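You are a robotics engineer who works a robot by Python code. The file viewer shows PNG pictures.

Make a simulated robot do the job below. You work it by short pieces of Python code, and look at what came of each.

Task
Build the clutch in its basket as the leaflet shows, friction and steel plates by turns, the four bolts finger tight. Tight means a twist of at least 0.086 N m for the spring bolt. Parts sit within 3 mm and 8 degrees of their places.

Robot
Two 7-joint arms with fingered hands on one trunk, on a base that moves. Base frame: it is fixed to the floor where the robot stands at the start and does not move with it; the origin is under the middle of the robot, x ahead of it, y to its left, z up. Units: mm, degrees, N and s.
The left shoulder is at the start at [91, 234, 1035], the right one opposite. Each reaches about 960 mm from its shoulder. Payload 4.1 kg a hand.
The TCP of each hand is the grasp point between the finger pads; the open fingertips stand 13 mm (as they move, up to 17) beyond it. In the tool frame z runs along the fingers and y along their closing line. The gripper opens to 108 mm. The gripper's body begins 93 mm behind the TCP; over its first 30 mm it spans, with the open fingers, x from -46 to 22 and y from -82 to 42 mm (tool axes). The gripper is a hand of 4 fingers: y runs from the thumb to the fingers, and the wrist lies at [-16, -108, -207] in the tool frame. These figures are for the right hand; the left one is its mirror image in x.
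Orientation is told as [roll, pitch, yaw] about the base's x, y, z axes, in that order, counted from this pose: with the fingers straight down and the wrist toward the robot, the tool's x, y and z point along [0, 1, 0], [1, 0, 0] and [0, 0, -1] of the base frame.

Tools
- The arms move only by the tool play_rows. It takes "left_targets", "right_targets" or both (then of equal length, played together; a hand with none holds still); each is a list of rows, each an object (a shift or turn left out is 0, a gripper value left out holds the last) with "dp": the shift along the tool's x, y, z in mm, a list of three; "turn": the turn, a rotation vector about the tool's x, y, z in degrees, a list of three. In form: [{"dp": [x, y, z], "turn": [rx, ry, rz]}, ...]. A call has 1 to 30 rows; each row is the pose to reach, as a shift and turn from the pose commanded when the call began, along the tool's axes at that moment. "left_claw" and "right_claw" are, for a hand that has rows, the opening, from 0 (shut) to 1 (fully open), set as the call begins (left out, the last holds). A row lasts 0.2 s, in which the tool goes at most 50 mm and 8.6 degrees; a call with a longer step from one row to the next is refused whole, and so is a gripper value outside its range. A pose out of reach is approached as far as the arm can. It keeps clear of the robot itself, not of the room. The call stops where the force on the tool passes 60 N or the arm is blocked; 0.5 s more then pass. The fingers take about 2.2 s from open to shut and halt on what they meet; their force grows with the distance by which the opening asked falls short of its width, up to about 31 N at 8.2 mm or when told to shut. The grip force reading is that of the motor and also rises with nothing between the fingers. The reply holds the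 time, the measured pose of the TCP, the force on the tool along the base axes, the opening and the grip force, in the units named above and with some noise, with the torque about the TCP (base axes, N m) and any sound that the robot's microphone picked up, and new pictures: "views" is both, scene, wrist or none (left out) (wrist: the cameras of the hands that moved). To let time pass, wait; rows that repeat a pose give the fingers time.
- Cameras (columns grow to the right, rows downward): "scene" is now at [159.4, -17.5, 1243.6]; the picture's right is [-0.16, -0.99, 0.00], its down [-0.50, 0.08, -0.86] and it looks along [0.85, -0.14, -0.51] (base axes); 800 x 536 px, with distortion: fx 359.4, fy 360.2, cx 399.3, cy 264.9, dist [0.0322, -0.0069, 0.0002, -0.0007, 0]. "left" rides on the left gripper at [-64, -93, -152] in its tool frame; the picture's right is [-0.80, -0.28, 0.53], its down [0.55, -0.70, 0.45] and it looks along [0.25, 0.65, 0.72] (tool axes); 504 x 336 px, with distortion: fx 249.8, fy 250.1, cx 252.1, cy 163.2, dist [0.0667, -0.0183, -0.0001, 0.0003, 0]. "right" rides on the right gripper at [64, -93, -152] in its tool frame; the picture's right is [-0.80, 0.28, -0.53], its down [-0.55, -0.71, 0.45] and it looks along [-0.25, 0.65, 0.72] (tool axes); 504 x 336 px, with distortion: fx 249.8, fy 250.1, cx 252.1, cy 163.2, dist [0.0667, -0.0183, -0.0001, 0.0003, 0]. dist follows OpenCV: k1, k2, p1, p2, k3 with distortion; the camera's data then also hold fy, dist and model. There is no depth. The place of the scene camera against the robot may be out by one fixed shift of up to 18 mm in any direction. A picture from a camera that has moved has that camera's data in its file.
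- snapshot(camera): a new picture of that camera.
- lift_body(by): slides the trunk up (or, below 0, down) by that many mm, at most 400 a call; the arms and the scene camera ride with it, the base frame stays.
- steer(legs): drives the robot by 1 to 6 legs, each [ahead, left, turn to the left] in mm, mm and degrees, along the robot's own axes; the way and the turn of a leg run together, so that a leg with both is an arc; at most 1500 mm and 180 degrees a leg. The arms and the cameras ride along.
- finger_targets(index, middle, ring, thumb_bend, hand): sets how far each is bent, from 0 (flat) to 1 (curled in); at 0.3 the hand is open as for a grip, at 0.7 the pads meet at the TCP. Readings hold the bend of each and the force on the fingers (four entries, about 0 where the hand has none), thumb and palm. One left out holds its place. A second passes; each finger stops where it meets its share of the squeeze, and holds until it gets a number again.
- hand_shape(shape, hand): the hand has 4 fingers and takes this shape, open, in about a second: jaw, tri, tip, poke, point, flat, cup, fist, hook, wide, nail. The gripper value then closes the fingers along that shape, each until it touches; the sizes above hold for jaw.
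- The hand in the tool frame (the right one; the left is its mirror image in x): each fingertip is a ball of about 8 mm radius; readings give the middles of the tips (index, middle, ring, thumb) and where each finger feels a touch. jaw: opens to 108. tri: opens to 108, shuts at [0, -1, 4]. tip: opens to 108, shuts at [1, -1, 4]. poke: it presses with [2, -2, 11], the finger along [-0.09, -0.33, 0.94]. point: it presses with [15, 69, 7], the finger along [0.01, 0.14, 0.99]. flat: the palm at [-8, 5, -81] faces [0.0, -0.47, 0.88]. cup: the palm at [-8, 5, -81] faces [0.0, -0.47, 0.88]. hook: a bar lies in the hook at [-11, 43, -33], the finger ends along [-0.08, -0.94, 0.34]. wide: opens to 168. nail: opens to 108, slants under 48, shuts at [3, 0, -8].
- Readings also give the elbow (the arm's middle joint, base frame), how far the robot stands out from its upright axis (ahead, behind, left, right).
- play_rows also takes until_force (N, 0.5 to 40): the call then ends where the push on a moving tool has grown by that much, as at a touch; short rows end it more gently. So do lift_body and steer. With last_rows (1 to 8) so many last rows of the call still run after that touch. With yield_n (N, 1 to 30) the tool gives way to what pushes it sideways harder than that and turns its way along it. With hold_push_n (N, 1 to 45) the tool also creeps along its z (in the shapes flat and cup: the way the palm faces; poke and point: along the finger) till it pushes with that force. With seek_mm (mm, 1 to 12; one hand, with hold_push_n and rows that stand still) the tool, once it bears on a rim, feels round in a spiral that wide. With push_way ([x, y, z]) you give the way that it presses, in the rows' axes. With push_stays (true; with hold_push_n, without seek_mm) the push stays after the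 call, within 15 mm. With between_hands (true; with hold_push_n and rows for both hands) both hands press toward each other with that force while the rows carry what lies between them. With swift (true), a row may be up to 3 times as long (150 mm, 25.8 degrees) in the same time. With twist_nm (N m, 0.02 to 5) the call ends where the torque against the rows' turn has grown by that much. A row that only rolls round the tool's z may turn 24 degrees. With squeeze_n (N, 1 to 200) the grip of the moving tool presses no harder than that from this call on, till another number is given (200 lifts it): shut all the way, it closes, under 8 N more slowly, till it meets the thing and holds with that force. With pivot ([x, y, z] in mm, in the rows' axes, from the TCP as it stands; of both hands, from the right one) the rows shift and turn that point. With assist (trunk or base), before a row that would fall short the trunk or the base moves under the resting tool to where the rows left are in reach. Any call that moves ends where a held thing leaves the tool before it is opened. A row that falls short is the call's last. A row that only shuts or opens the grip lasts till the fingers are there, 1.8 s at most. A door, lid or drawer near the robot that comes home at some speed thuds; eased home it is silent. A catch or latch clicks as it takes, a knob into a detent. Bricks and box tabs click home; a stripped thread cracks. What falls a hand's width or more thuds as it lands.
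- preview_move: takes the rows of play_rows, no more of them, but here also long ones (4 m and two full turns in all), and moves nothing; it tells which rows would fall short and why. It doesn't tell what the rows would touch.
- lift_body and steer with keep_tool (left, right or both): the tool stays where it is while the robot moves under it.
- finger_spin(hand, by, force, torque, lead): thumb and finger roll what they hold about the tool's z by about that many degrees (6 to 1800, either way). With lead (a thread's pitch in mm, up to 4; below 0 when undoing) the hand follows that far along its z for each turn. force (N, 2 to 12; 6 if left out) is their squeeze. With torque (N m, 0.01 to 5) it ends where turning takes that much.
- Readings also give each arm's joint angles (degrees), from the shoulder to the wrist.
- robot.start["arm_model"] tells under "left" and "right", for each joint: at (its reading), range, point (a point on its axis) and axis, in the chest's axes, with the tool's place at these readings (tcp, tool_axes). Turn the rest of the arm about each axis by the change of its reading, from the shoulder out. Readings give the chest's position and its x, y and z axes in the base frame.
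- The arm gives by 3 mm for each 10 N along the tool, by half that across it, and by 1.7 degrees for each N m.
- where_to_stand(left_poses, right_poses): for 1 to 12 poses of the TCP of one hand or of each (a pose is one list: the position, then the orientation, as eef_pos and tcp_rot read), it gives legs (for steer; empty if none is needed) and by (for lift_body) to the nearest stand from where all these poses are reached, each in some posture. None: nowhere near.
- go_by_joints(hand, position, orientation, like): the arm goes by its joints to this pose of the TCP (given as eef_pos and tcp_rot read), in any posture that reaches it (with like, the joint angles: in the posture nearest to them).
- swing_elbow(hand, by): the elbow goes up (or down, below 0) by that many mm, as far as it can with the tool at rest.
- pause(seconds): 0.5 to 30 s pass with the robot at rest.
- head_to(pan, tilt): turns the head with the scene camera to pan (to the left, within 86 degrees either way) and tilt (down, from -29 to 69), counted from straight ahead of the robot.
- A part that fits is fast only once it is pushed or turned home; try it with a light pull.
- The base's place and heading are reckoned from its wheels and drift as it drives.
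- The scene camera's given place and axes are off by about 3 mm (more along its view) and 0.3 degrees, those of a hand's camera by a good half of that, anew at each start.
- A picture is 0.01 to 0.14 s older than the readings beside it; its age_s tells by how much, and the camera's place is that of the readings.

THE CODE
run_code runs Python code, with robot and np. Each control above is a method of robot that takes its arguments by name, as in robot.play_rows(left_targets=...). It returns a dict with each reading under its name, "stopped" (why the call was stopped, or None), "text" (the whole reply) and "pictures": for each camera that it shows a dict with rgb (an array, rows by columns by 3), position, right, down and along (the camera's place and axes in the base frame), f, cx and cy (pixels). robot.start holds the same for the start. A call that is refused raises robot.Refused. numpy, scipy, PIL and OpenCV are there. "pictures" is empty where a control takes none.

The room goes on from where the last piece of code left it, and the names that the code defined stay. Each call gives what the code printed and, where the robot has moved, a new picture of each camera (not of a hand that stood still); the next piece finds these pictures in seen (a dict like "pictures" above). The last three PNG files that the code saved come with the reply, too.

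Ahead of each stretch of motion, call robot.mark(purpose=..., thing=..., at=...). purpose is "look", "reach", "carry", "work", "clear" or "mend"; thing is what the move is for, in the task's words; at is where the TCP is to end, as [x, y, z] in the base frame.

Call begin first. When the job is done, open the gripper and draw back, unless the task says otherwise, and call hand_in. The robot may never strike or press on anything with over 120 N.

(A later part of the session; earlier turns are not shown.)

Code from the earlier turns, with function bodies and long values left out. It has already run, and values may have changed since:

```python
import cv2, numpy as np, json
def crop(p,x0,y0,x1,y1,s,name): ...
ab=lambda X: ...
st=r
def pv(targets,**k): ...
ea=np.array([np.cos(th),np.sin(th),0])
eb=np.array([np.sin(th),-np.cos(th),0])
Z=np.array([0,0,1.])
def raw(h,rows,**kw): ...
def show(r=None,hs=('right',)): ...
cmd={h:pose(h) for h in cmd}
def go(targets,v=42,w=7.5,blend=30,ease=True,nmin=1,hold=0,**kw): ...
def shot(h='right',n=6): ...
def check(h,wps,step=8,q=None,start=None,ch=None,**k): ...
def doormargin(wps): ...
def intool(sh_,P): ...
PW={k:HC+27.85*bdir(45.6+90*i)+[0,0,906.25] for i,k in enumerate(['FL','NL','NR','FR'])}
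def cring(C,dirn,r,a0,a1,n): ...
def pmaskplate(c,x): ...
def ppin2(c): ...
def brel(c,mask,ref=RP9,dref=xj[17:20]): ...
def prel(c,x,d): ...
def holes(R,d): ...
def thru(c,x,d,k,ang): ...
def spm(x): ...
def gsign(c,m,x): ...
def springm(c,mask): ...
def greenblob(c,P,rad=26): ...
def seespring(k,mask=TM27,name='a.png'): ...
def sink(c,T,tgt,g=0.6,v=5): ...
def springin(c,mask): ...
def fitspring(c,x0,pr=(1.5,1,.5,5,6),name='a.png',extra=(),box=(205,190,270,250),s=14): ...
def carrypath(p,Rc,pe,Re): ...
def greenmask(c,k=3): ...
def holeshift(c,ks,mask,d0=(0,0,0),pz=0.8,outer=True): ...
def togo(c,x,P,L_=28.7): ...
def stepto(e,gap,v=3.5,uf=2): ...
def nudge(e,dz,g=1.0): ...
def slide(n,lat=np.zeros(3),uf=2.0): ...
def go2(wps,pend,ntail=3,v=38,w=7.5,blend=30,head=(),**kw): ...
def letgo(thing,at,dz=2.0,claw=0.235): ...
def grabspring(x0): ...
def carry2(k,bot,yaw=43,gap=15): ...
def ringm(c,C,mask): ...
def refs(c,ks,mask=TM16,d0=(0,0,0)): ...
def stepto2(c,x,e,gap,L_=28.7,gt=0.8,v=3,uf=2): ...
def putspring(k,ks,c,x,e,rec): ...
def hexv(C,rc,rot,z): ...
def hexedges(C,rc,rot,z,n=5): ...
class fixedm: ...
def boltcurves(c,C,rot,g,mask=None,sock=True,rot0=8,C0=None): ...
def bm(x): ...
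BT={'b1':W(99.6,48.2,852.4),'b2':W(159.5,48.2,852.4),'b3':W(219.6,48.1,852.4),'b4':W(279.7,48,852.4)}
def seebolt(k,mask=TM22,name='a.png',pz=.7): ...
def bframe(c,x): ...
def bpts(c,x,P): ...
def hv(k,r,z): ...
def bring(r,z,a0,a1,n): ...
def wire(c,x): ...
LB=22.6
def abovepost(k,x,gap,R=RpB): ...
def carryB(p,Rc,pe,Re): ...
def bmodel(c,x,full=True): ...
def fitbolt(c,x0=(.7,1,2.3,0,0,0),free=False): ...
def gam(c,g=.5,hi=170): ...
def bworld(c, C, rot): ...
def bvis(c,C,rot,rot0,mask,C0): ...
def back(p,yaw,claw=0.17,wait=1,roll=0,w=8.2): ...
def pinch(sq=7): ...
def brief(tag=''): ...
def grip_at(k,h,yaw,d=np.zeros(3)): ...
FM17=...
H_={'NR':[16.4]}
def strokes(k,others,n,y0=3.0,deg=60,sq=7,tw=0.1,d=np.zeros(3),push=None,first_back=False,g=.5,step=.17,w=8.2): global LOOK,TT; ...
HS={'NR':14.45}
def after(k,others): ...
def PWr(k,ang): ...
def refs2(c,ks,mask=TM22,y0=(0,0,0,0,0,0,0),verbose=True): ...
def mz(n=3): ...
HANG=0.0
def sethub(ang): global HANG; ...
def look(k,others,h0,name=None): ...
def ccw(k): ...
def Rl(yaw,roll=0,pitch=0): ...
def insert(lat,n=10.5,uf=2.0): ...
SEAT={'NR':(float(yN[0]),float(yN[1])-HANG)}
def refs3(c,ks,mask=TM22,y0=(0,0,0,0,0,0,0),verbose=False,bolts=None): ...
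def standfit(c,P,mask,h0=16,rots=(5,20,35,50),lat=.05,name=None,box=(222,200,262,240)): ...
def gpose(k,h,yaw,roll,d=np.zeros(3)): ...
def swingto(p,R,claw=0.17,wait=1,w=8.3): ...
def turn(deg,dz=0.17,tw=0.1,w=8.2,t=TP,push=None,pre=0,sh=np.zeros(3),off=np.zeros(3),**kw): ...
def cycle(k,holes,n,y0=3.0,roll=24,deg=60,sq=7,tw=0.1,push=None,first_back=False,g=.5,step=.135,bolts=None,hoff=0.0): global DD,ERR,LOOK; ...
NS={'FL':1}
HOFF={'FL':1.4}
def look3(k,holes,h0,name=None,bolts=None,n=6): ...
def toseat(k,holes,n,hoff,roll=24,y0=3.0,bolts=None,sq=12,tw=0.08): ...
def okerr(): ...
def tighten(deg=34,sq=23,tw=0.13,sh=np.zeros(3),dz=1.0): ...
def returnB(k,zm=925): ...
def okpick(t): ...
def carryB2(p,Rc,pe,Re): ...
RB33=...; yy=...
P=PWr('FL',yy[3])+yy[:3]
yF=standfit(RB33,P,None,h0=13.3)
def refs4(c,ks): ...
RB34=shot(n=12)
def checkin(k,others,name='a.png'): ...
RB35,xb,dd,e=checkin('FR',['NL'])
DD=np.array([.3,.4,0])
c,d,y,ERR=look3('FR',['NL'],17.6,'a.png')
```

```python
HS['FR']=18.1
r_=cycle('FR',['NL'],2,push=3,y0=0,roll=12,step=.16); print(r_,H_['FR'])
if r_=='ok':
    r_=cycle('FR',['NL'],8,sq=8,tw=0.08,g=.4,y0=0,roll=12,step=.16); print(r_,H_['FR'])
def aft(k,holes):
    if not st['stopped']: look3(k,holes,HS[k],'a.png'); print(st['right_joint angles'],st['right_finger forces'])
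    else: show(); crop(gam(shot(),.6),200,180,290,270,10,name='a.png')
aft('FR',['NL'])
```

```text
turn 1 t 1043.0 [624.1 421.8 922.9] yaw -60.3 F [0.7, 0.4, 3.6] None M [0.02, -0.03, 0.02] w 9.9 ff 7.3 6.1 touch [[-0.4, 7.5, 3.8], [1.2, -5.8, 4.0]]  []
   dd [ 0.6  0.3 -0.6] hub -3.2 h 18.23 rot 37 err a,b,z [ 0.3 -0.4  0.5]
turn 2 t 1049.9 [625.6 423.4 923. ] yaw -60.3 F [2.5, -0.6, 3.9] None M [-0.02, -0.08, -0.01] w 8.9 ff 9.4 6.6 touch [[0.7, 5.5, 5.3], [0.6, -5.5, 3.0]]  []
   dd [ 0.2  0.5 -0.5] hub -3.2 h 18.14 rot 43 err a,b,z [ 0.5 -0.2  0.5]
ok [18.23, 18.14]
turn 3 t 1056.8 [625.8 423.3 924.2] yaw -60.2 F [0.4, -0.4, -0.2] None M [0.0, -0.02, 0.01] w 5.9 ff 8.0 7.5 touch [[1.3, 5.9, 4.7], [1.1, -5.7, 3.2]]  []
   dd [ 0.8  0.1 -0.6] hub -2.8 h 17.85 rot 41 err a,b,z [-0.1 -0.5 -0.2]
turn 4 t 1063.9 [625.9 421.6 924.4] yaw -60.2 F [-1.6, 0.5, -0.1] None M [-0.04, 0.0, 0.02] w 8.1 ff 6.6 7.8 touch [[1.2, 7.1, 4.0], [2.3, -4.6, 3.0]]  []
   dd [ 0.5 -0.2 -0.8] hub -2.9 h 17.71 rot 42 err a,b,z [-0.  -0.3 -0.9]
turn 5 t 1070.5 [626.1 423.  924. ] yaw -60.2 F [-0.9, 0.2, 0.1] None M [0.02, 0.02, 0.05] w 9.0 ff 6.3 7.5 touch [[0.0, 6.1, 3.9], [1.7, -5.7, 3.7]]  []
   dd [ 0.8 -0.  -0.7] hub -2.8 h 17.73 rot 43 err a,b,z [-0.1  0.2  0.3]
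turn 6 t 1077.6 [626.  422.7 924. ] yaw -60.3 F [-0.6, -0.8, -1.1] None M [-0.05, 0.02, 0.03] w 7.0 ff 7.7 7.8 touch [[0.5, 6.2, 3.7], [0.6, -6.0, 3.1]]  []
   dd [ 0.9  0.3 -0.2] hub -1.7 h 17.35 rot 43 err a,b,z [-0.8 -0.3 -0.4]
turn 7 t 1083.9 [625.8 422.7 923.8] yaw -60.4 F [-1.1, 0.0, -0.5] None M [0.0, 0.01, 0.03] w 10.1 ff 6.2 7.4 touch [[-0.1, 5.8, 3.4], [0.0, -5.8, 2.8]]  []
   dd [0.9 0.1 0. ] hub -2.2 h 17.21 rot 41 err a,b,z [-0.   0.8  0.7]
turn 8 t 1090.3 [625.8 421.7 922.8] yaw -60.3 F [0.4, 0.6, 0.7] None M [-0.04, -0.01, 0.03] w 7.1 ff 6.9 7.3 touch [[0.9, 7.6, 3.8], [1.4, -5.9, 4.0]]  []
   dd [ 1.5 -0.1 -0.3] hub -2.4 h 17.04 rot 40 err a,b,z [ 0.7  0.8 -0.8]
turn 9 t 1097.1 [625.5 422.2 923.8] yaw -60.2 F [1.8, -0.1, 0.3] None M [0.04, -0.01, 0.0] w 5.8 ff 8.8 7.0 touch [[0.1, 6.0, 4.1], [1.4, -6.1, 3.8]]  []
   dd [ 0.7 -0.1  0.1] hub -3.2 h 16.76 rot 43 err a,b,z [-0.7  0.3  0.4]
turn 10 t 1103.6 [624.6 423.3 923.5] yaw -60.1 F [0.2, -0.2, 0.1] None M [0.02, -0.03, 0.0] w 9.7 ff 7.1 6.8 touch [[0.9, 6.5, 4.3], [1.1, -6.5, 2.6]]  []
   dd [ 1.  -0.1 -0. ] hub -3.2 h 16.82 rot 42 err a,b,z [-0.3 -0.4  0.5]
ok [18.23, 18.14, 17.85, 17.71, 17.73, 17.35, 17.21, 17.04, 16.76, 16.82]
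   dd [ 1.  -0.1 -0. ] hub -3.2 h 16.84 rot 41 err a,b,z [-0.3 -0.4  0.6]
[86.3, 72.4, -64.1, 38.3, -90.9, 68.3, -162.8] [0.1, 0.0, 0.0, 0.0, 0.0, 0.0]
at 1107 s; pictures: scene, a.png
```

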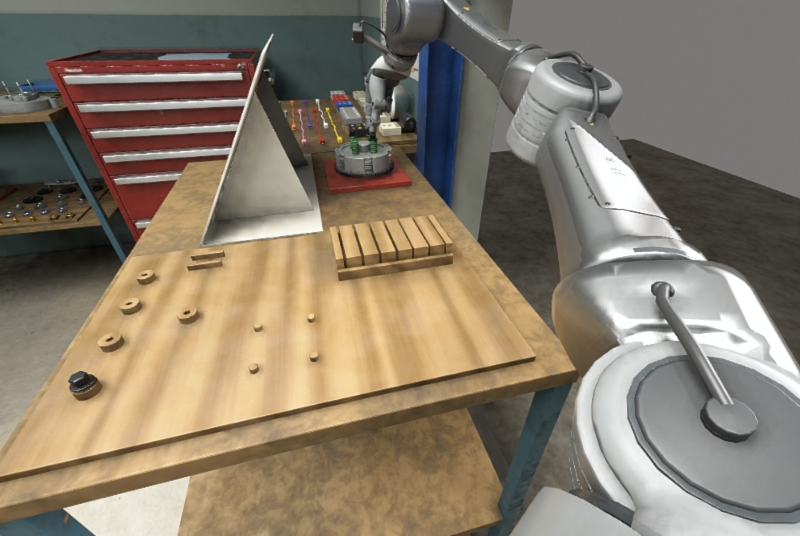

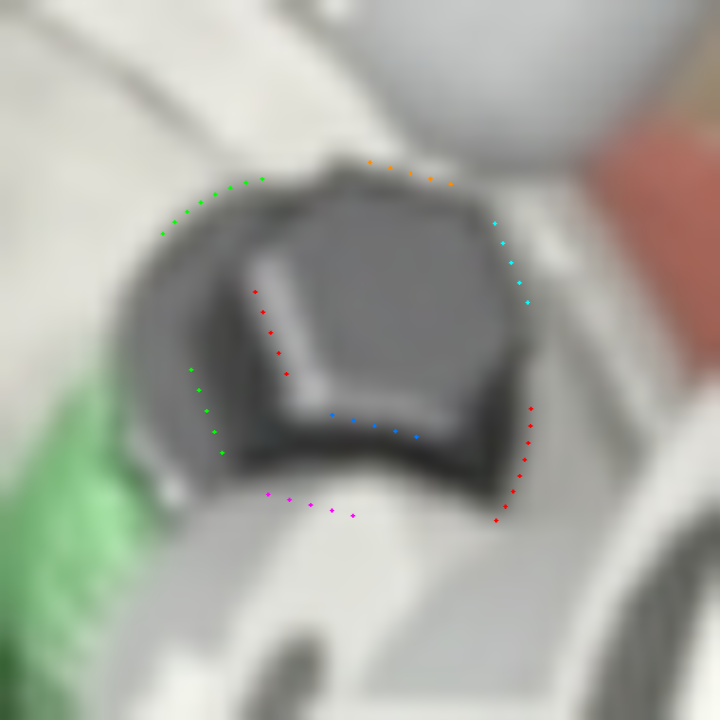

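```python
r_=cycle('FR',['NL'],9,sq=8,tw=0.08,g=.4,y0=0,roll=12,step=.165); print(r_,H_['FR'][-9:]); aft('FR',['NL'])
```

```text
turn 11 t 1110.5 [624.3 423.3 922.4] yaw -60.3 F [0.0, -0.5, 0.6] None M [0.0, -0.01, -0.01] w 7.0 ff 8.0 7.0 touch [[0.8, 5.1, 5.1], [1.9, -6.8, 3.3]]  []
   dd [ 0.6 -0.1 -0.5] hub -3.2 h 16.58 rot 38 err a,b,z [ 0.6  1.1 -0.9]
turn 12 t 1116.8 [626.2 423.7 923. ] yaw -60.4 F [-0.1, 1.1, -0.1] None M [0.04, -0.01, 0.0] w 8.6 ff 7.2 7.4 touch [[0.0, 5.3, 4.2], [1.7, -6.2, 3.7]]  []
   dd [ 0.5 -0.2 -0.2] hub -3.3 h 16.3 rot 43 err a,b,z [-0.3 -1.   0.4]
turn 13 t 1123.3 [625.2 423.3 922.6] yaw -60.5 F [0.0, 0.7, 0.1] None M [-0.02, 0.01, 0.07] w 8.8 ff 7.4 8.0 touch [[-0.6, 5.5, 4.3], [0.8, -6.0, 2.3]]  []
   dd [ 1.4  0.  -1.1] hub -3.1 h 16.16 rot 36 err a,b,z [-0.1  0.4 -0.5]
turn 14 t 1129.9 [625.2 423.2 921.3] yaw -60.5 F [1.6, -0.1, 0.1] None M [0.0, -0.03, 0.0] w 8.6 ff 8.2 6.9 touch [[1.0, 6.1, 3.7], [0.7, -6.1, 3.4]]  []
   dd [-0.1 -0.8 -0.2] hub -3.3 h 16.06 rot 41 err a,b,z [-0.3 -1.7  0. ]
turn 15 t 1136.3 [623.1 423.  922.7] yaw -60.3 F [0.8, -1.5, 0.3] None M [0.0, 0.02, 0.01] w 5.4 ff 8.9 7.8 touch [[0.1, 5.9, 4.6], [1.2, -7.3, 2.3]]  []
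   dd [ 0.5  0.7 -0.5] hub -2.9 h 15.71 rot 38 err a,b,z [ 0.9 -0.6 -0. ]
turn 16 t 1142.7 [625.4 423.1 922.3] yaw -60.3 F [-0.2, -0.3, -0.3] None M [-0.01, -0.04, 0.01] w 7.4 ff 7.4 6.8 touch [[0.7, 6.4, 3.9], [0.6, -6.3, 2.1]]  []
   dd [ 0.8  0.  -0.5] hub -2.4 h 15.67 rot 42 err a,b,z [ 0.6 -0.1 -0. ]
turn 17 t 1149.4 [626.1 423.2 922.9] yaw -60.3 F [0.5, -1.5, 0.6] None M [-0.01, -0.01, 0.0] w 6.1 ff 8.0 6.6 touch [[0.2, 6.4, 5.6], [1.2, -6.2, 2.7]]  []
   dd [ 1.   0.7 -0.5] hub -2.9 h 15.42 rot 40 err a,b,z [ 0.3 -0.2  0.2]
turn 18 t 1155.9 [626.4 421.6 920.8] yaw -60.1 F [1.2, -1.1, -0.5] None M [-0.01, -0.06, 0.03] w 6.7 ff 8.5 6.7 touch [[-0.9, 6.3, 5.0], [1.3, -6.5, 3.2]]  []
   dd [ 0.9  0.5 -0.5] hub -2.8 h 15.22 rot 36 err a,b,z [ 0.1  0.5 -0.4]
turn 19 t 1162.8 [625.1 423.  922.1] yaw -60.4 F [1.7, -0.9, 1.3] None M [0.03, -0.02, 0.02] w 8.4 ff 8.4 6.4 touch [[0.2, 6.5, 3.6], [1.3, -6.9, 2.5]]  []
   dd [ 0.7 -0.2 -0.7] hub -3.1 h 15.07 rot 37 err a,b,z [-0.3 -0.5  0.8]
ok [16.58, 16.3, 16.16, 16.06, 15.71, 15.67, 15.42, 15.22, 15.07]
   dd [ 0.7 -0.2 -0.7] hub -3.1 h 15.1 rot 37 err a,b,z [-0.4 -0.5  0.9]
[88.4, 72.5, -69.2, 37.8, -87.6, 67.5, -162.8] [0.1, 0.0, 0.0, 0.1, 0.0, 0.0]
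at 1166 s; pictures: scene, a.png
```

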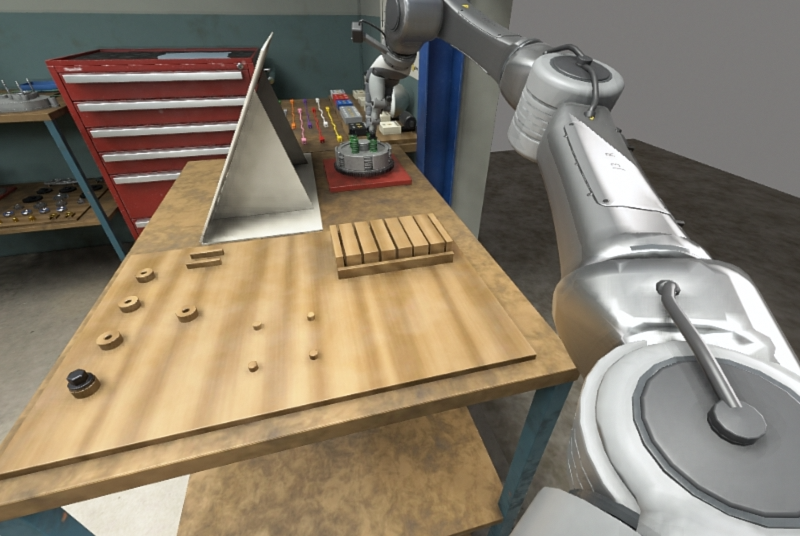

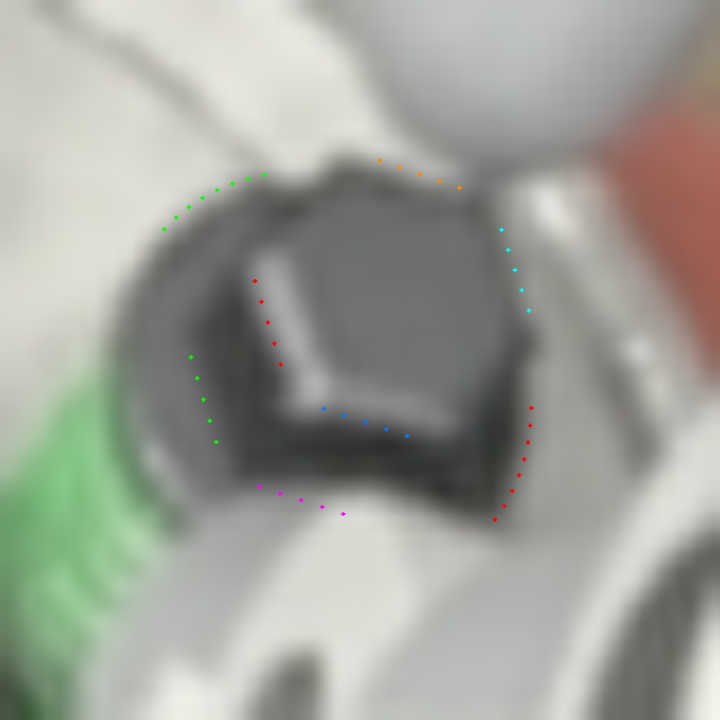

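```python
r_=cycle('FR',['NL'],8,sq=8,tw=0.08,g=.4,y0=0,roll=12,step=.165); print(r_,H_['FR'][-9:])
if r_=='ok': r_=toseat('FR',['NL'],2,0,roll=12,y0=0,sq=13,tw=0.075); print(r_)
aft('FR',['NL'])
```

```text
turn 20 t 1169.6 [626.5 423.2 919.1] yaw -60.2 F [0.1, -0.7, 0.2] None M [0.0, -0.02, 0.01] w 7.6 ff 8.1 7.7 touch [[0.3, 4.8, 4.3], [0.6, -7.3, 2.9]]  []
   dd [ 1.   0.5 -0.8] hub -1.8 h 14.95 rot 42 err a,b,z [ 0.3 -1.4 -0.4]
turn 21 t 1176.1 [624.5 422.6 921.4] yaw -60.4 F [0.2, 0.1, -0.5] None M [-0.06, -0.04, 0.02] w 8.6 ff 8.1 6.9 touch [[0.0, 6.0, 3.8], [1.3, -6.2, 3.0]]  []
   dd [ 0.2  0.3 -0.4] hub -2.3 h 14.86 rot 42 err a,b,z [-0.7  1.1  0.6]
turn 22 t 1182.7 [625.6 422.1 920.1] yaw -60.5 F [1.7, 1.1, 0.2] None M [0.01, 0.0, 0.01] w 7.5 ff 8.3 6.7 touch [[0.4, 4.4, 5.5], [0.7, -7.2, 4.1]]  []
   dd [ 1.1  0.3 -0.4] hub -3.2 h 14.64 rot 38 err a,b,z [-0.6  0.9  0.2]
turn 23 t 1189.5 [625.4 423.  921.4] yaw -60.4 F [2.5, -0.2, -0.7] None M [-0.03, -0.04, -0.01] w 7.2 ff 8.6 6.7 touch [[0.3, 4.5, 4.9], [1.0, -7.7, 3.7]]  []
   dd [ 0.4  0.7 -0.2] hub -3.3 h 14.46 rot 36 err a,b,z [ 0.6  0.5 -0.1]
turn 24 t 1196.2 [625.4 422.6 920.9] yaw -60.5 F [1.2, -0.1, -0.8] None M [-0.03, -0.03, 0.0] w 5.7 ff 8.8 7.6 touch [[-0.9, 5.4, 4.5], [0.9, -6.5, 2.8]]  []
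   dd [ 0.9 -0.3 -0.2] hub -3.4 h 14.25 rot 37 err a,b,z [ 0.9 -0.4  0.5]
turn 25 t 1202.5 [624.6 422.6 921.6] yaw -60.2 F [0.7, -0.7, -0.5] None M [-0.04, -0.03, 0.02] w 6.3 ff 8.5 7.6 touch [[0.0, 6.1, 5.3], [0.7, -6.6, 2.0]]  []
   dd [ 1.4  0.9 -0.1] hub -2.4 h 14.24 rot 41 err a,b,z [ 0.6 -1.2 -0.4]
turn 26 t 1209.9 [625.9 422.3 920.7] yaw -60.4 F [-0.9, 1.7, 1.9] None M [-0.01, 0.02, -0.01] w 9.8 ff 6.6 7.3 touch [[0.2, 6.9, 4.5], [0.5, -6.1, 3.0]]  []
   dd [ 1.3  0.  -0.6] hub -1.8 h 14.07 rot 40 err a,b,z [-0.7 -0.3 -0.4]
turn 27 t 1216.5 [625.  422.9 921.1] yaw -60.2 F [-0.7, -0.4, 0.3] None M [-0.01, 0.0, 0.01] w 7.8 ff 7.0 7.9 touch [[-0.3, 5.7, 4.6], [0.7, -6.1, 3.0]]  []
   dd [ 1.  -0.1  0.1] hub -1.9 h 13.74 rot 35 err a,b,z [ 0.1  1.1 -0. ]
ok [15.07, 14.95, 14.86, 14.64, 14.46, 14.25, 14.24, 14.07, 13.74]
turn 28 t 1223.5 [626.6 422.4 919.2] yaw -60.4 F [0.3, 0.0, 0.0] None M [0.02, 0.01, -0.02] w 6.2 ff 12.8 12.6 touch [[2.2, 6.1, 4.3], [2.6, -6.6, 2.8]]  []
   dd [ 1.4 -0.3 -0.2] hub -1.3 h 13.73 rot 41 err a,b,z [-0.1 -0.2 -0.5]
turn 29 t 1230.1 [626.2 422.7 920.5] yaw -60.3 F [0.2, -1.1, 0.5] None M [-0.03, -0.05, 0.03] w 6.2 ff 12.9 11.7 touch [[0.1, 5.9, 5.2], [1.5, -6.8, 2.9]]  []
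   dd [ 0.2 -0.   0.2] hub -1.5 h 13.54 rot 41 err a,b,z [ 0.4  1.1 -1. ]
ok
   dd [ 0.2 -0.   0.2] hub -1.4 h 13.5 rot 39 err a,b,z [ 0.4  1.1 -1. ]
[88.5, 72.9, -70.6, 38.9, -86.8, 66.3, -162.3] [0.1, 0.0, 0.1, 0.1, 0.0, 0.0]
at 1233 s; pictures: scene, a.png
```

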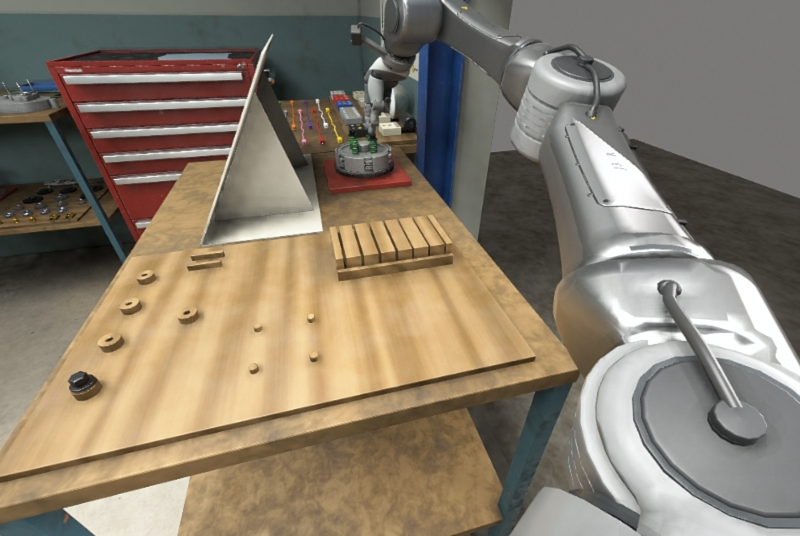

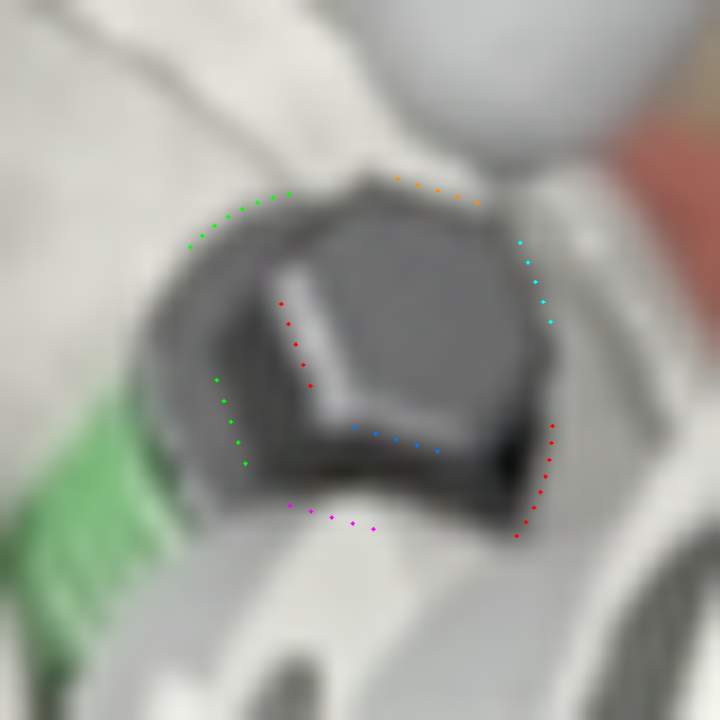

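```python
def centre(k,holes,tries=2):
    global ERR,LOOK
    for i in range(tries):
        if okerr(): return True
        p,Rc=cmd['right']; e=ERR*.7; go({'right':[(p+e,Rc)]},v=1.0,ease=False,blend=0,nmin=2); cmd['right']=(p+.4*e,Rc)
        LOOK=c,d,y,ERR=look3(k,holes,HS[k])
    return okerr()
def firm(k,deg=60,sq=18,tw=0.085,w=6,dz=.8):
    pinch(10); brief('pinch'); ff=st['right_finger forces']
    if min(ff[0],ff[4])<4 or st['stopped']: return
    turn(deg,dz=0,tw=tw,w=w,off=.5*ERR*[1,1,0],squeeze_n=sq,sh=-Z*dz); NS[k]+=1; brief('firm %d'%NS[k])
ERR=LOOK[3]
if centre('FR',['NL']):
    firm('FR'); crop(gam(shot(),.6),200,180,290,270,10,name='a.png')
```

```text
dd [ 0.9  0.4 -0.8] hub -1.5 h 13.6 rot 43 err a,b,z [-0.5  0.4  0.8]
pinch t 1235.4 [627.4 423.2 918.1] yaw -0.5 F [1.9, 0.4, 0.3] [0.45, 0.15, 0.22] M [-0.01, -0.01, -0.02] w 8.4 ff 8.7 7.9 touch [[0.6, 5.9, 4.0], [0.8, -6.4, 2.3]]  []
firm 30 t 1238.4 [625.7 423.3 917.7] yaw -60.3 F [-0.1, -1.6, 1.3] None M [-0.04, -0.03, 0.03] w 7.5 ff 17.8 16.5 touch [[0.7, 6.1, 4.3], [2.8, -7.3, 2.6]]  []
at 1238 s; pictures: scene, right, a.png
```

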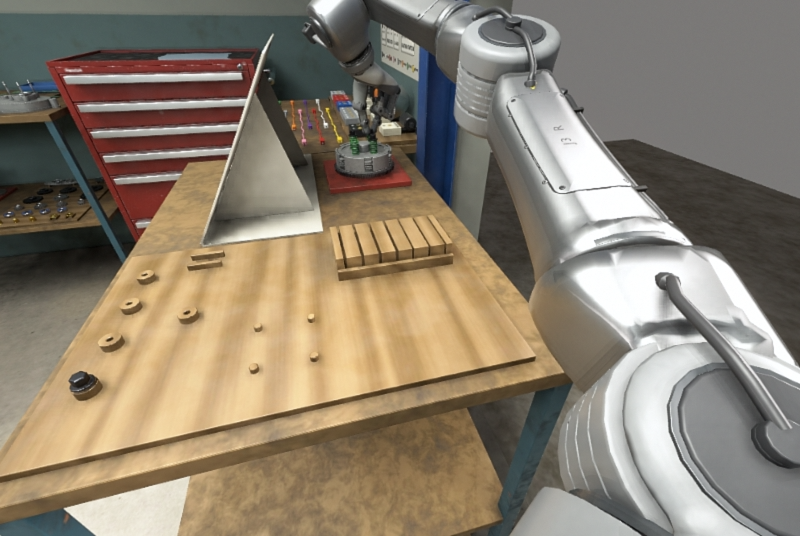

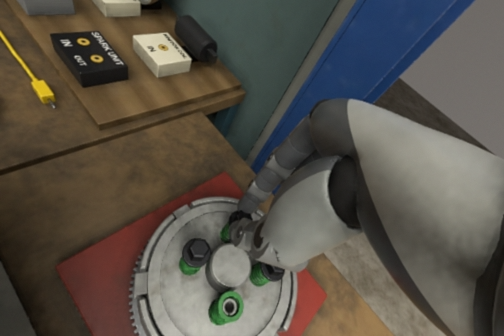

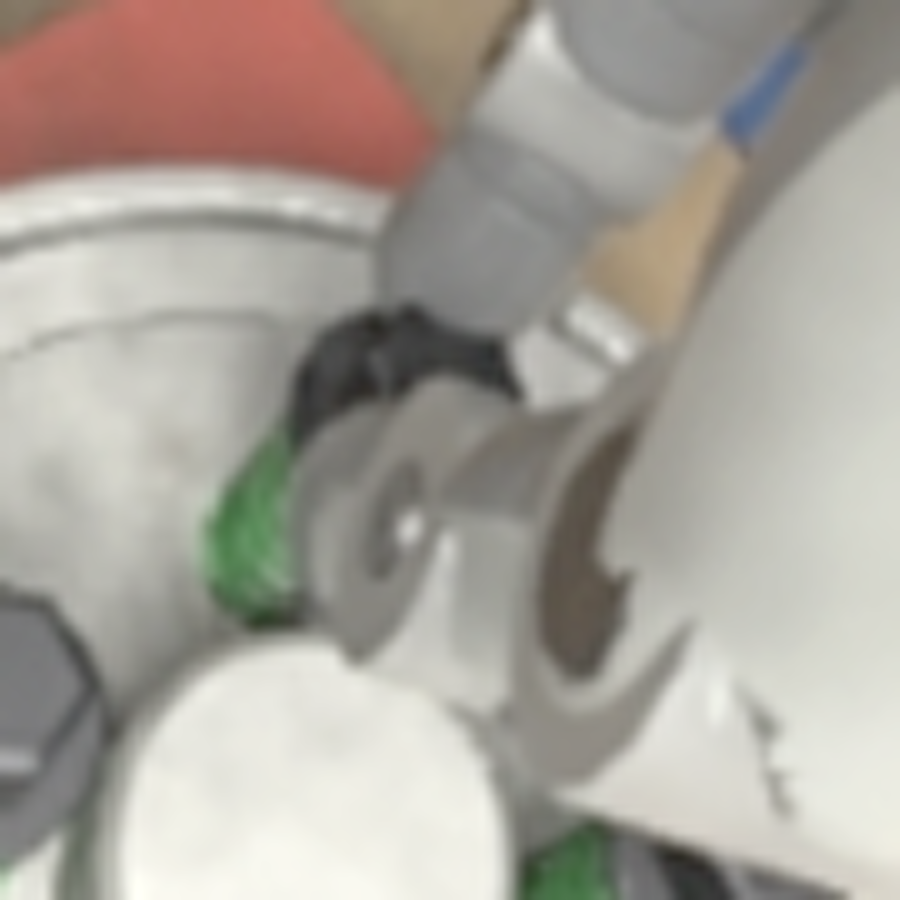

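```python
def regrip(k,holes,y0,roll,g=.4):
    global ERR,LOOK
    cmd['right']=(cmd['right'][0]-g*ERR,cmd['right'][1])
    swingto(*gpose(k,HS[k],y0,roll,DD))
    LOOK=c,d,y,ERR=look3(k,holes,HS[k]); H_[k].append(round(float(y[0]),2)); return (y[1]-30-y0+30)%60-30
HS['FR']=13.4
lag=regrip('FR',['NL'],0,12); print('lag',lag)
if -5<lag<16 and centre('FR',['NL']):
    firm('FR',sq=25,tw=0.12,w=3.5); mz(2); crop(gam(shot(),.6),200,180,290,270,10,name='a.png')
```

```text
dd [ 1.2  0.2 -0.3] hub -3.1 h 13.21 rot 42 err a,b,z [-0.4  0.4  0.3]
lag 11.893679846038921
pinch t 1243.4 [627.3 423.9 919.2] yaw -0.3 F [1.4, -0.2, 0.3] [0.76, 0.01, 0.2] M [0.02, -0.03, -0.04] w 6.3 ff 10.1 9.1 touch [[1.6, 5.7, 5.8], [0.8, -7.3, 2.8]]  []
firm 31 t 1248.7 [625.6 422.5 920. ] yaw -43.8 F [2.1, -0.1, -0.7] None M [-0.02, -0.05, 0.09] w 3.4 ff 25.0 23.2 touch [[0.8, 5.4, 5.1], [2.0, -7.1, 3.4]] stopped in row 15 (right hand): the torque grew by the amount asked; the commanded pose is now the measured one []
Mz [0.09, 0.1, 0.08] 0.09
at 1250 s; pictures: scene, right, a.png
```

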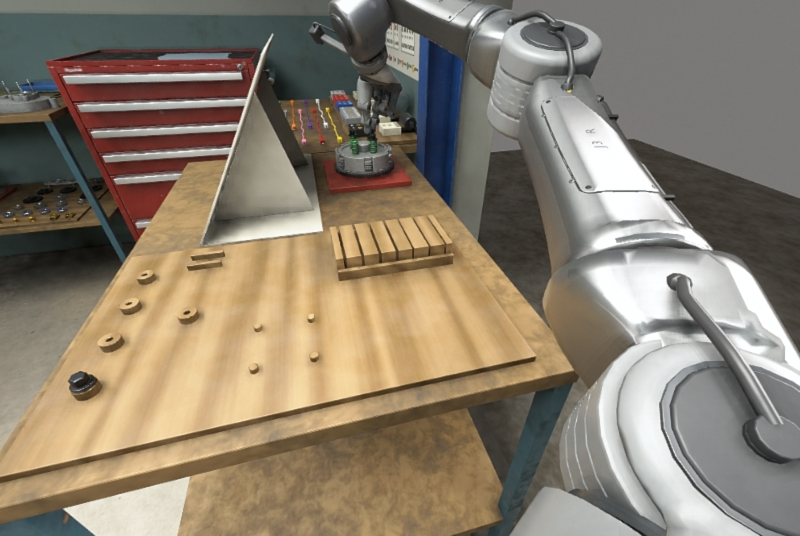

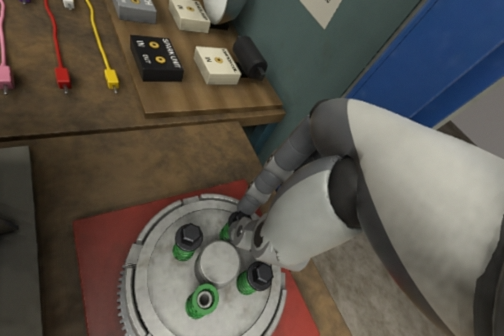

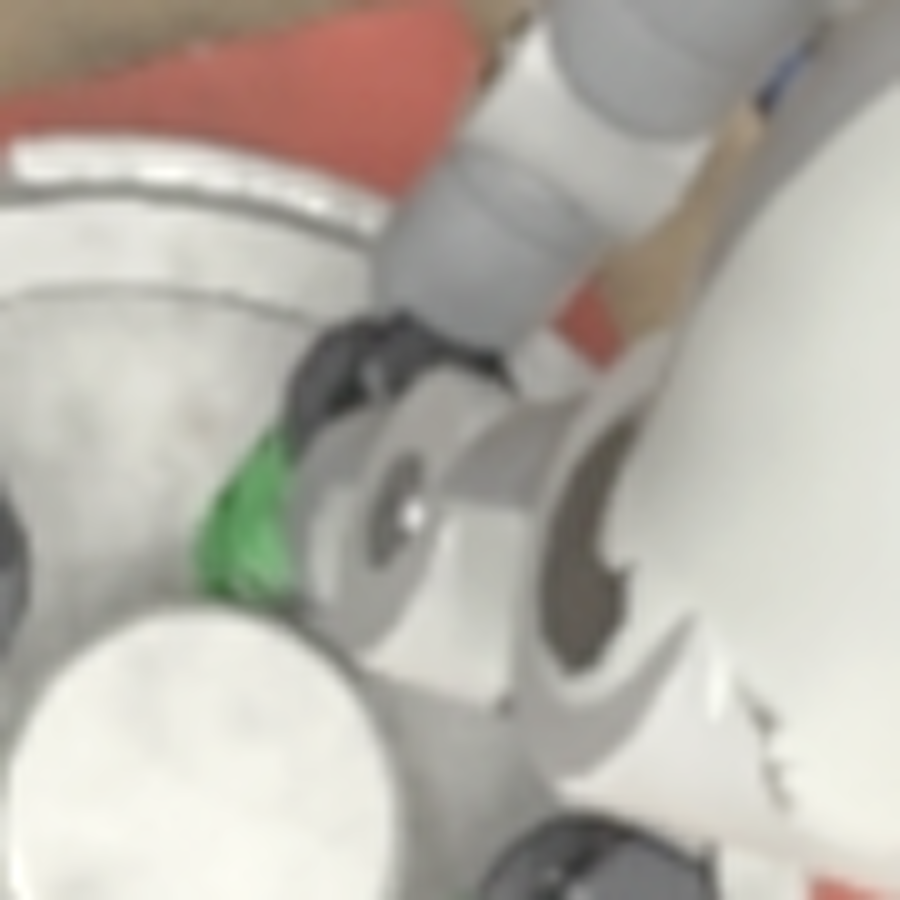

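```python
check('right',[gpose('FR',13.4,-55,12),gpose('FR',13.4,-65,12)],step=0)
turn(21,dz=0,tw=0.075,w=1.8,t=(1.2,-.8,3.9),squeeze_n=26,sh=-Z*.6); brief('twist'); mz(3)
c=shot(n=8); crop(gam(c,.6),200,180,290,270,10,name='a.png'); show()
```

```text
worst {'leaf': 46, 'rack': 137, 'door': 109, 'post': 78, 'bench': 94} err 0.0 dq 1.8 end q [ 100.4   59.9  -85.7   32.5 -114.3   90.5  -94.4] el [ 226.2  494.8 1066.8]
twist t 1253.7 [625.4 422.1 919.7] yaw -57.9 F [3.4, -1.5, 0.4] None M [0.0, -0.07, 0.13] w 3.5 ff 28.1 24.9 touch [[0.1, 6.1, 4.7], [1.9, -7.1, 2.8]] stopped in row 10 (right hand): the torque grew by the amount asked; the commanded pose is now the measured one []
Mz [0.13, 0.11, 0.13, 0.1] 0.117
t 1255.2 stopped None base [296.1, -261.2, 52.0] chest z 918.4
  right [1219.5, 0.6, 919.7] [12.3, -0.3, -34.0] ab [625.4 422.2 919.7] F [2.1, -1.5, 0.2] Fm [2.21, -1.02, 0.2] M [0.01, -0.06, 0.1] w 3.5 26.2 ff [27.6, 0.0, 0.0, 0.0, 24.8, 0.1]
    tips [[0.5, 9.2, 5.0], [-9.6, -3.5, -63.3], [-27.0, -4.2, -71.3], [0.2, -12.6, 3.2]] touch [[0.7, 5.6, 3.8], None, None, [1.9, -6.3, 3.2]] q [99.6, 63.4, -84.7, 38.2, -113.1, 87.0, -97.7] el [ 219.   518.6 1067.8]
at 1255 s; pictures: scene, right, a.png
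```

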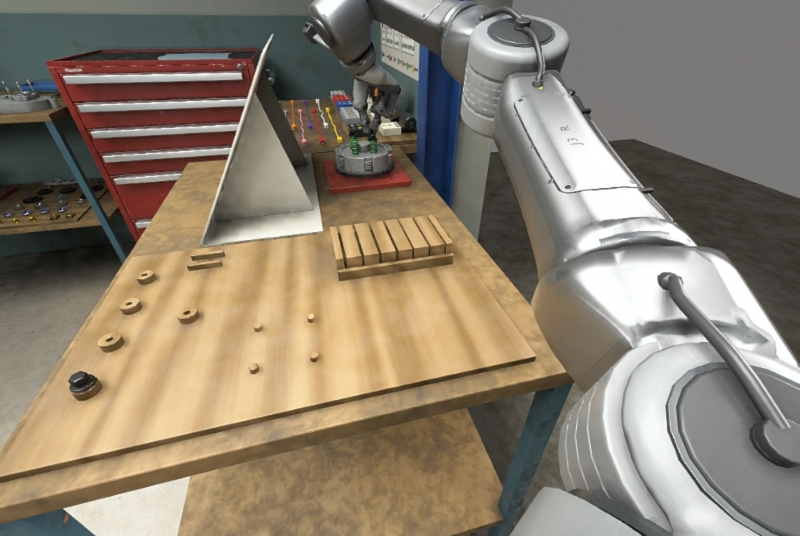

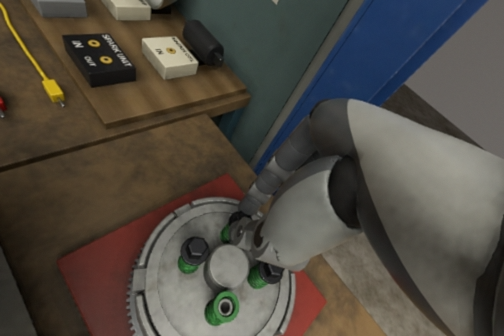

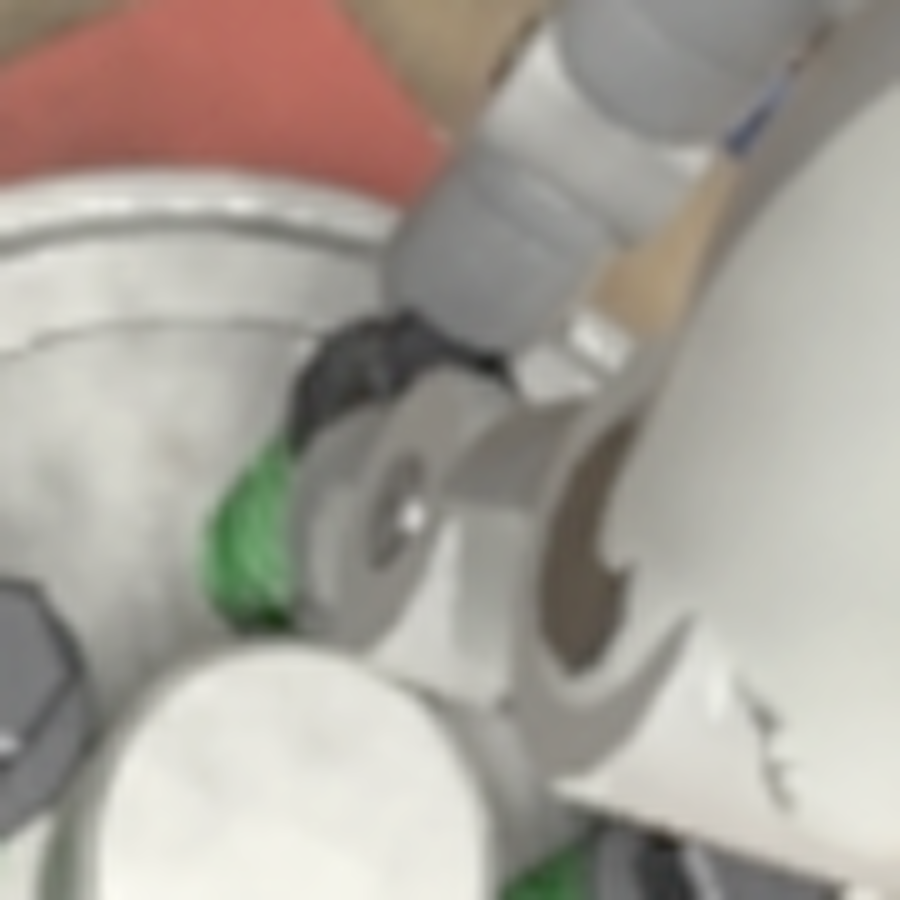

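```python
turn(7.5,dz=0,tw=0.08,w=1.8,t=(1.0,-.8,3.9),sh=-Z*.3); brief('twist'); mz(3)
c=shot(n=8); crop(gam(c,.6),200,180,290,270,10,name='a.png'); print(ab(cmd['right'][0]),ab(c['tp']))
wps,pre=returnB('b1'); m_=doormargin(wps)
```

```text
twist t 1257.3 [625.6 422.1 919.6] yaw -65.1 F [1.1, -2.3, 0.0] None M [-0.02, -0.03, 0.21] w 3.6 ff 28.0 26.2 touch [[-0.4, 5.7, 4.2], [2.6, -7.1, 3.1]]  []
Mz [0.21, 0.17, 0.14, 0.16] 0.17
[625.2 421.9 919.4] [625.6 421.9 919. ]
worst {'leaf': 44, 'rack': 96, 'door': 46, 'post': 85, 'bench': 92} err 0.0 dq 2.7 end q [114.1  46.3 -76.1 113.7 -96.9  85.8 -89.5] el [ 192.8  396.  1137.9]
at 1259 s; pictures: scene, right, a.png
```

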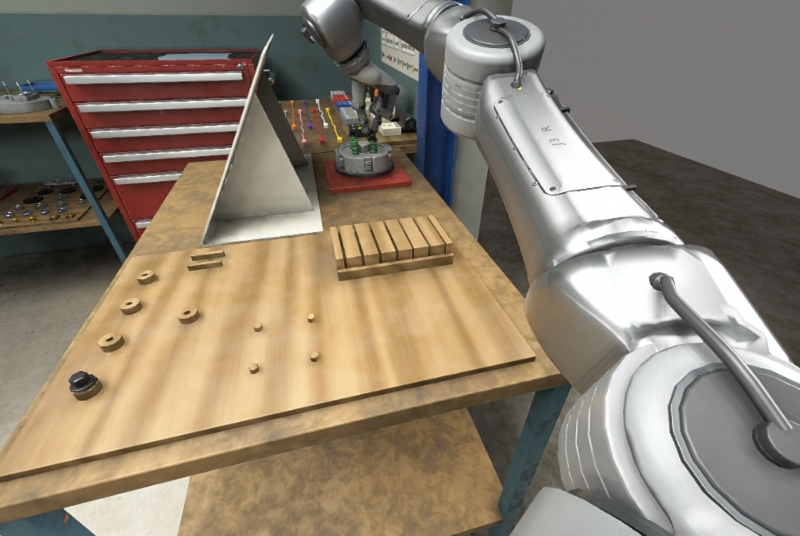

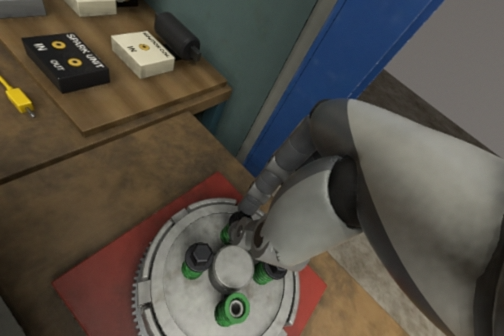

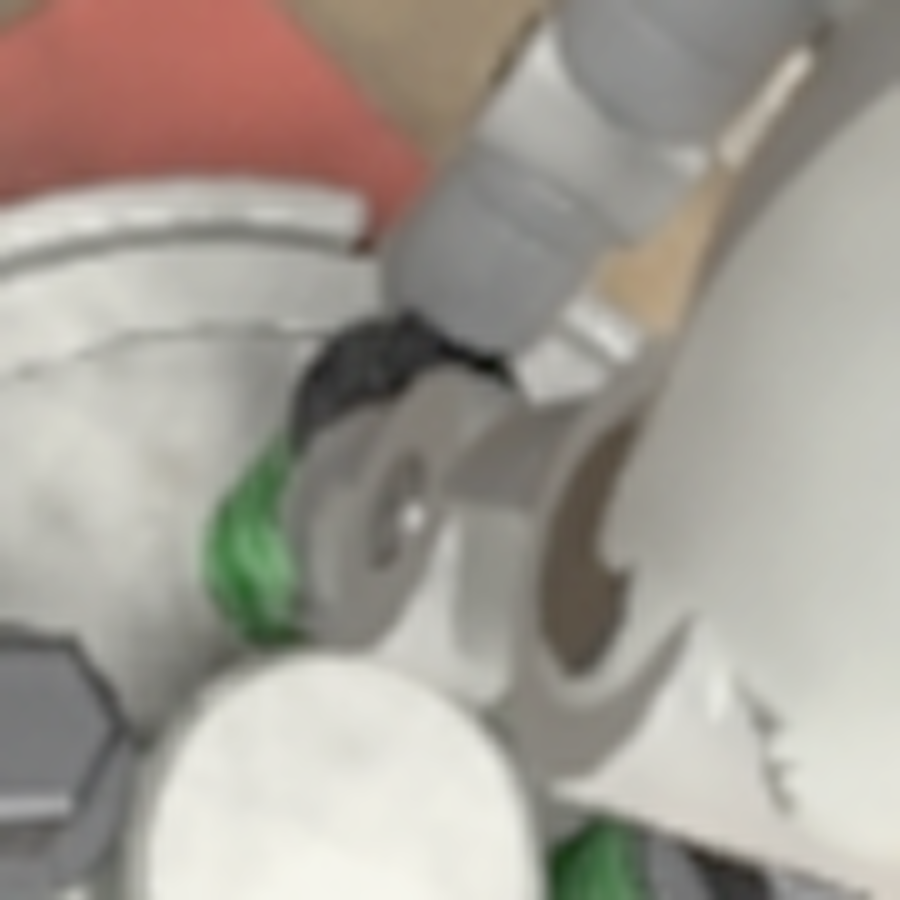

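```python
pv({'right':wps})
robot.mark(purpose='clear',thing='spring bolt',at=[float(v) for v in wps[0][0]])
raw('right',[{'dp':[0,0,0]}],right_claw=0.205); brief('open')
RB40=shot(n=8); yy,_=refs3(RB40,['NL'],bolts=['FL'],verbose=True); y=standfit(RB40,PWr('FR',yy[3])+yy[:3],FM17,h0=13.4,name='b.png'); sethub(yy[3]); SEAT['FR']=(13.35,float(y[1])-HANG); print(SEAT,HANG)
if max(st['right_finger forces'])<1:
    robot.mark(purpose='reach',thing='spring bolt',at=[float(v) for v in BT['b1']+[0,0,2]])
    p,Rc=cmd['right']
    go2(wps,pre,ntail=2,v=40,head=[(p+[0,0,3],Rc),(p+[0,0,9],Rc),(p+[0,0,17],Rc)]); show()
    c,T=seebolt('b1')
```

```text
24 every row is in reach
right fingertips at the last pose, as now bent (base frame): [[593.0, 136.0, 877.0], [594.0, 121.0, 945.0], [608.0, 109.0, 953.0], [581.0, 119.0, 879.0]]
open t 1260.5 [627.4 422.6 919.6] yaw -65.3 F [-0.2, -0.2, 0.5] [0.0, -0.57, 0.46] M [0.02, 0.02, 0.02] w 23.9 ff 0.1 0.0 touch []  []
fit [0.17, 0.89, -0.45, -0.35, -0.08, -0.1, -0.11] sd [0.11, 0.14, 0.37, 0.24, 0.15, 0.17, 0.27] n [24, 23, 20, 5, 5, 5, 5, 5, 4, 8, 8] med 0.2
fit [13.13, 40.41, 0.01, -0.0] sd [0.28, 5.52, 0.05, 0.05] n [5, 4, 5, 0, 5, 5, 5, 8] med 0.23
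{'NR': (13.930123422872548, np.float64(47.18799278388262)), 'FL': (13.330318199637357, np.float64(50.43913767968691)), 'FR': (13.35, np.float64(43.819344800232585))} -3.405170685206579
t 1267.6 stopped None base [296.1, -261.2, 52.0] chest z 918.9
  right [590.8, 126.7, 871.4] [-0.1, -0.3, 54.8] ab [102.3  51.2 871.4] F [-1.0, -1.5, -0.4] Fm None M [0.0, 0.01, 0.01] w 23.9 0.0 ff [0.0, 0.0, 0.1, 0.0, 0.0, 0.0]
    tips [[0.5, 18.6, 4.0], [-10.4, -3.9, -50.2], [-27.0, -8.1, -59.8], [-0.5, -19.9, 2.6]] touch None q [112.5, 45.9, -76.1, 115.2, -99.3, 86.1, -87.8] el [ 197.3  392.1 1126.9]
  ["right joints allow a turn about the tool's z of: [320.0, -60.0]"]
fit [100.65, 50.24, 0.09, 1.25] sd [0.37, 0.11, 0.62, 2.54] n [5, 5, 5, 5, 5, 5, 0, 8, 19, 20] med 0.1
tp [101.8  51.  870.6] cmd [ 99.8  48.5 873.4] top in tool [ 1.3 -0.7 18.2]
at 1268 s; pictures: scene, right, b.png, a.png
```

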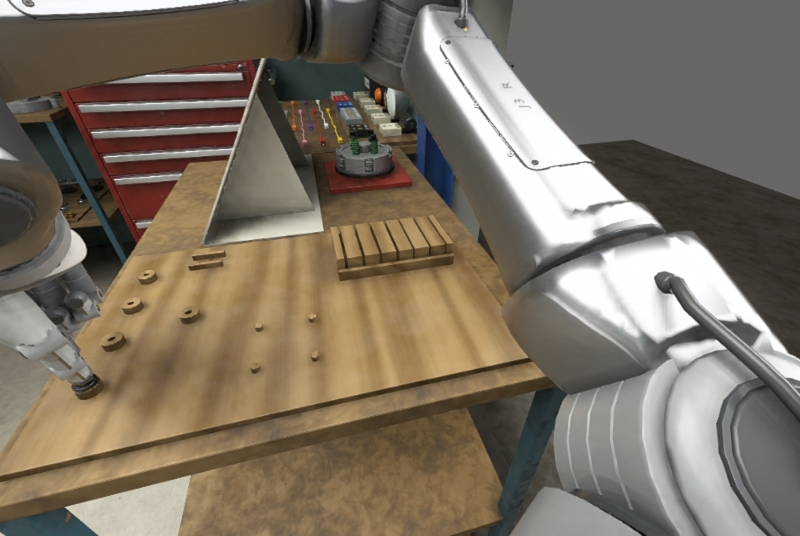

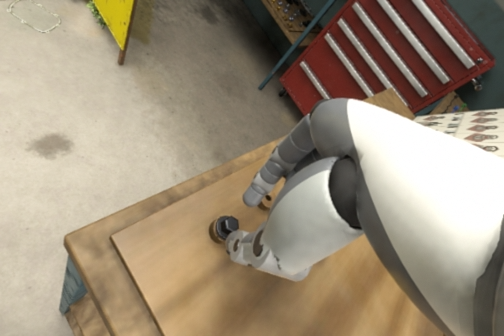

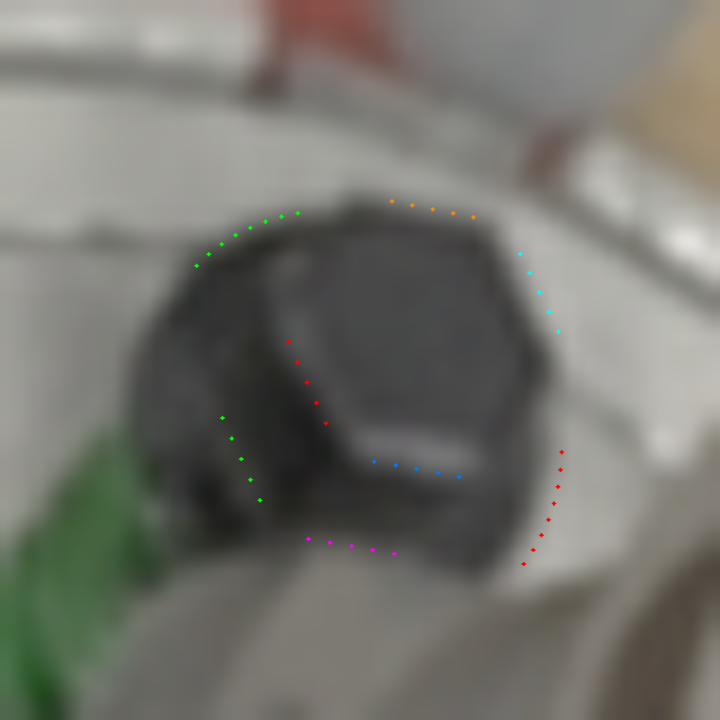

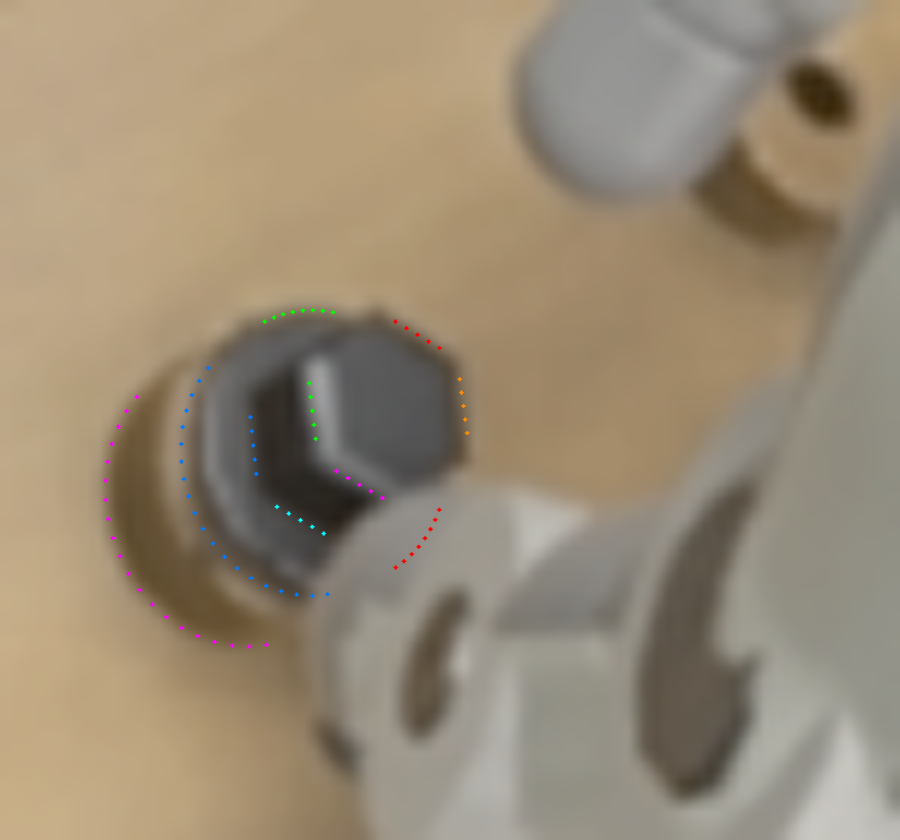

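```python
sink(c,T,[0.5,0,1.8],g=0.75); c,T=seebolt('b1'); t=intool(c,T)
if okpick(t):
    T_OPEN=t; pinch(6); brief('pinch'); RB42=shot(n=10); x42,_=fitbolt(RB42); crop(gam(RB42,.7),200,190,275,260,12,name='b.png')
```

```text
None [0.0, 0.1, 0.0, 0.0, 0.1, 0.1]
fit [99.86, 49.59, -0.08, 0.73] sd [0.41, 0.12, 0.61, 2.6] n [5, 5, 5, 5, 5, 5, 3, 8, 15, 16] med 0.1
tp [ 99.5  49.5 854.5] cmd [ 99.4  48.8 856.3] top in tool [-0.2  0.2  2.2]
pinch t 1270.4 [ 99.3  49.5 855.1] yaw 30.8 F [0.2, 0.2, 0.8] [0.14, 0.06, 0.13] M [0.0, -0.02, 0.02] w 11.0 ff 4.7 4.6 touch [[0.5, 5.8, 3.8], [0.9, -5.6, 3.0]]  []
fit [0.04, 1.23, 2.3, 0.04, 0.01, -0.14] sd [0.19, 0.28, 0.3, 0.4, 0.39, 1.84] n [9, 10, 5, 4, 5, 5] med 0.21
bolt [-0.1  0.1  2.2  0.   0.  -0.1]
at 1270 s; pictures: scene, right, a.png, b.png
```

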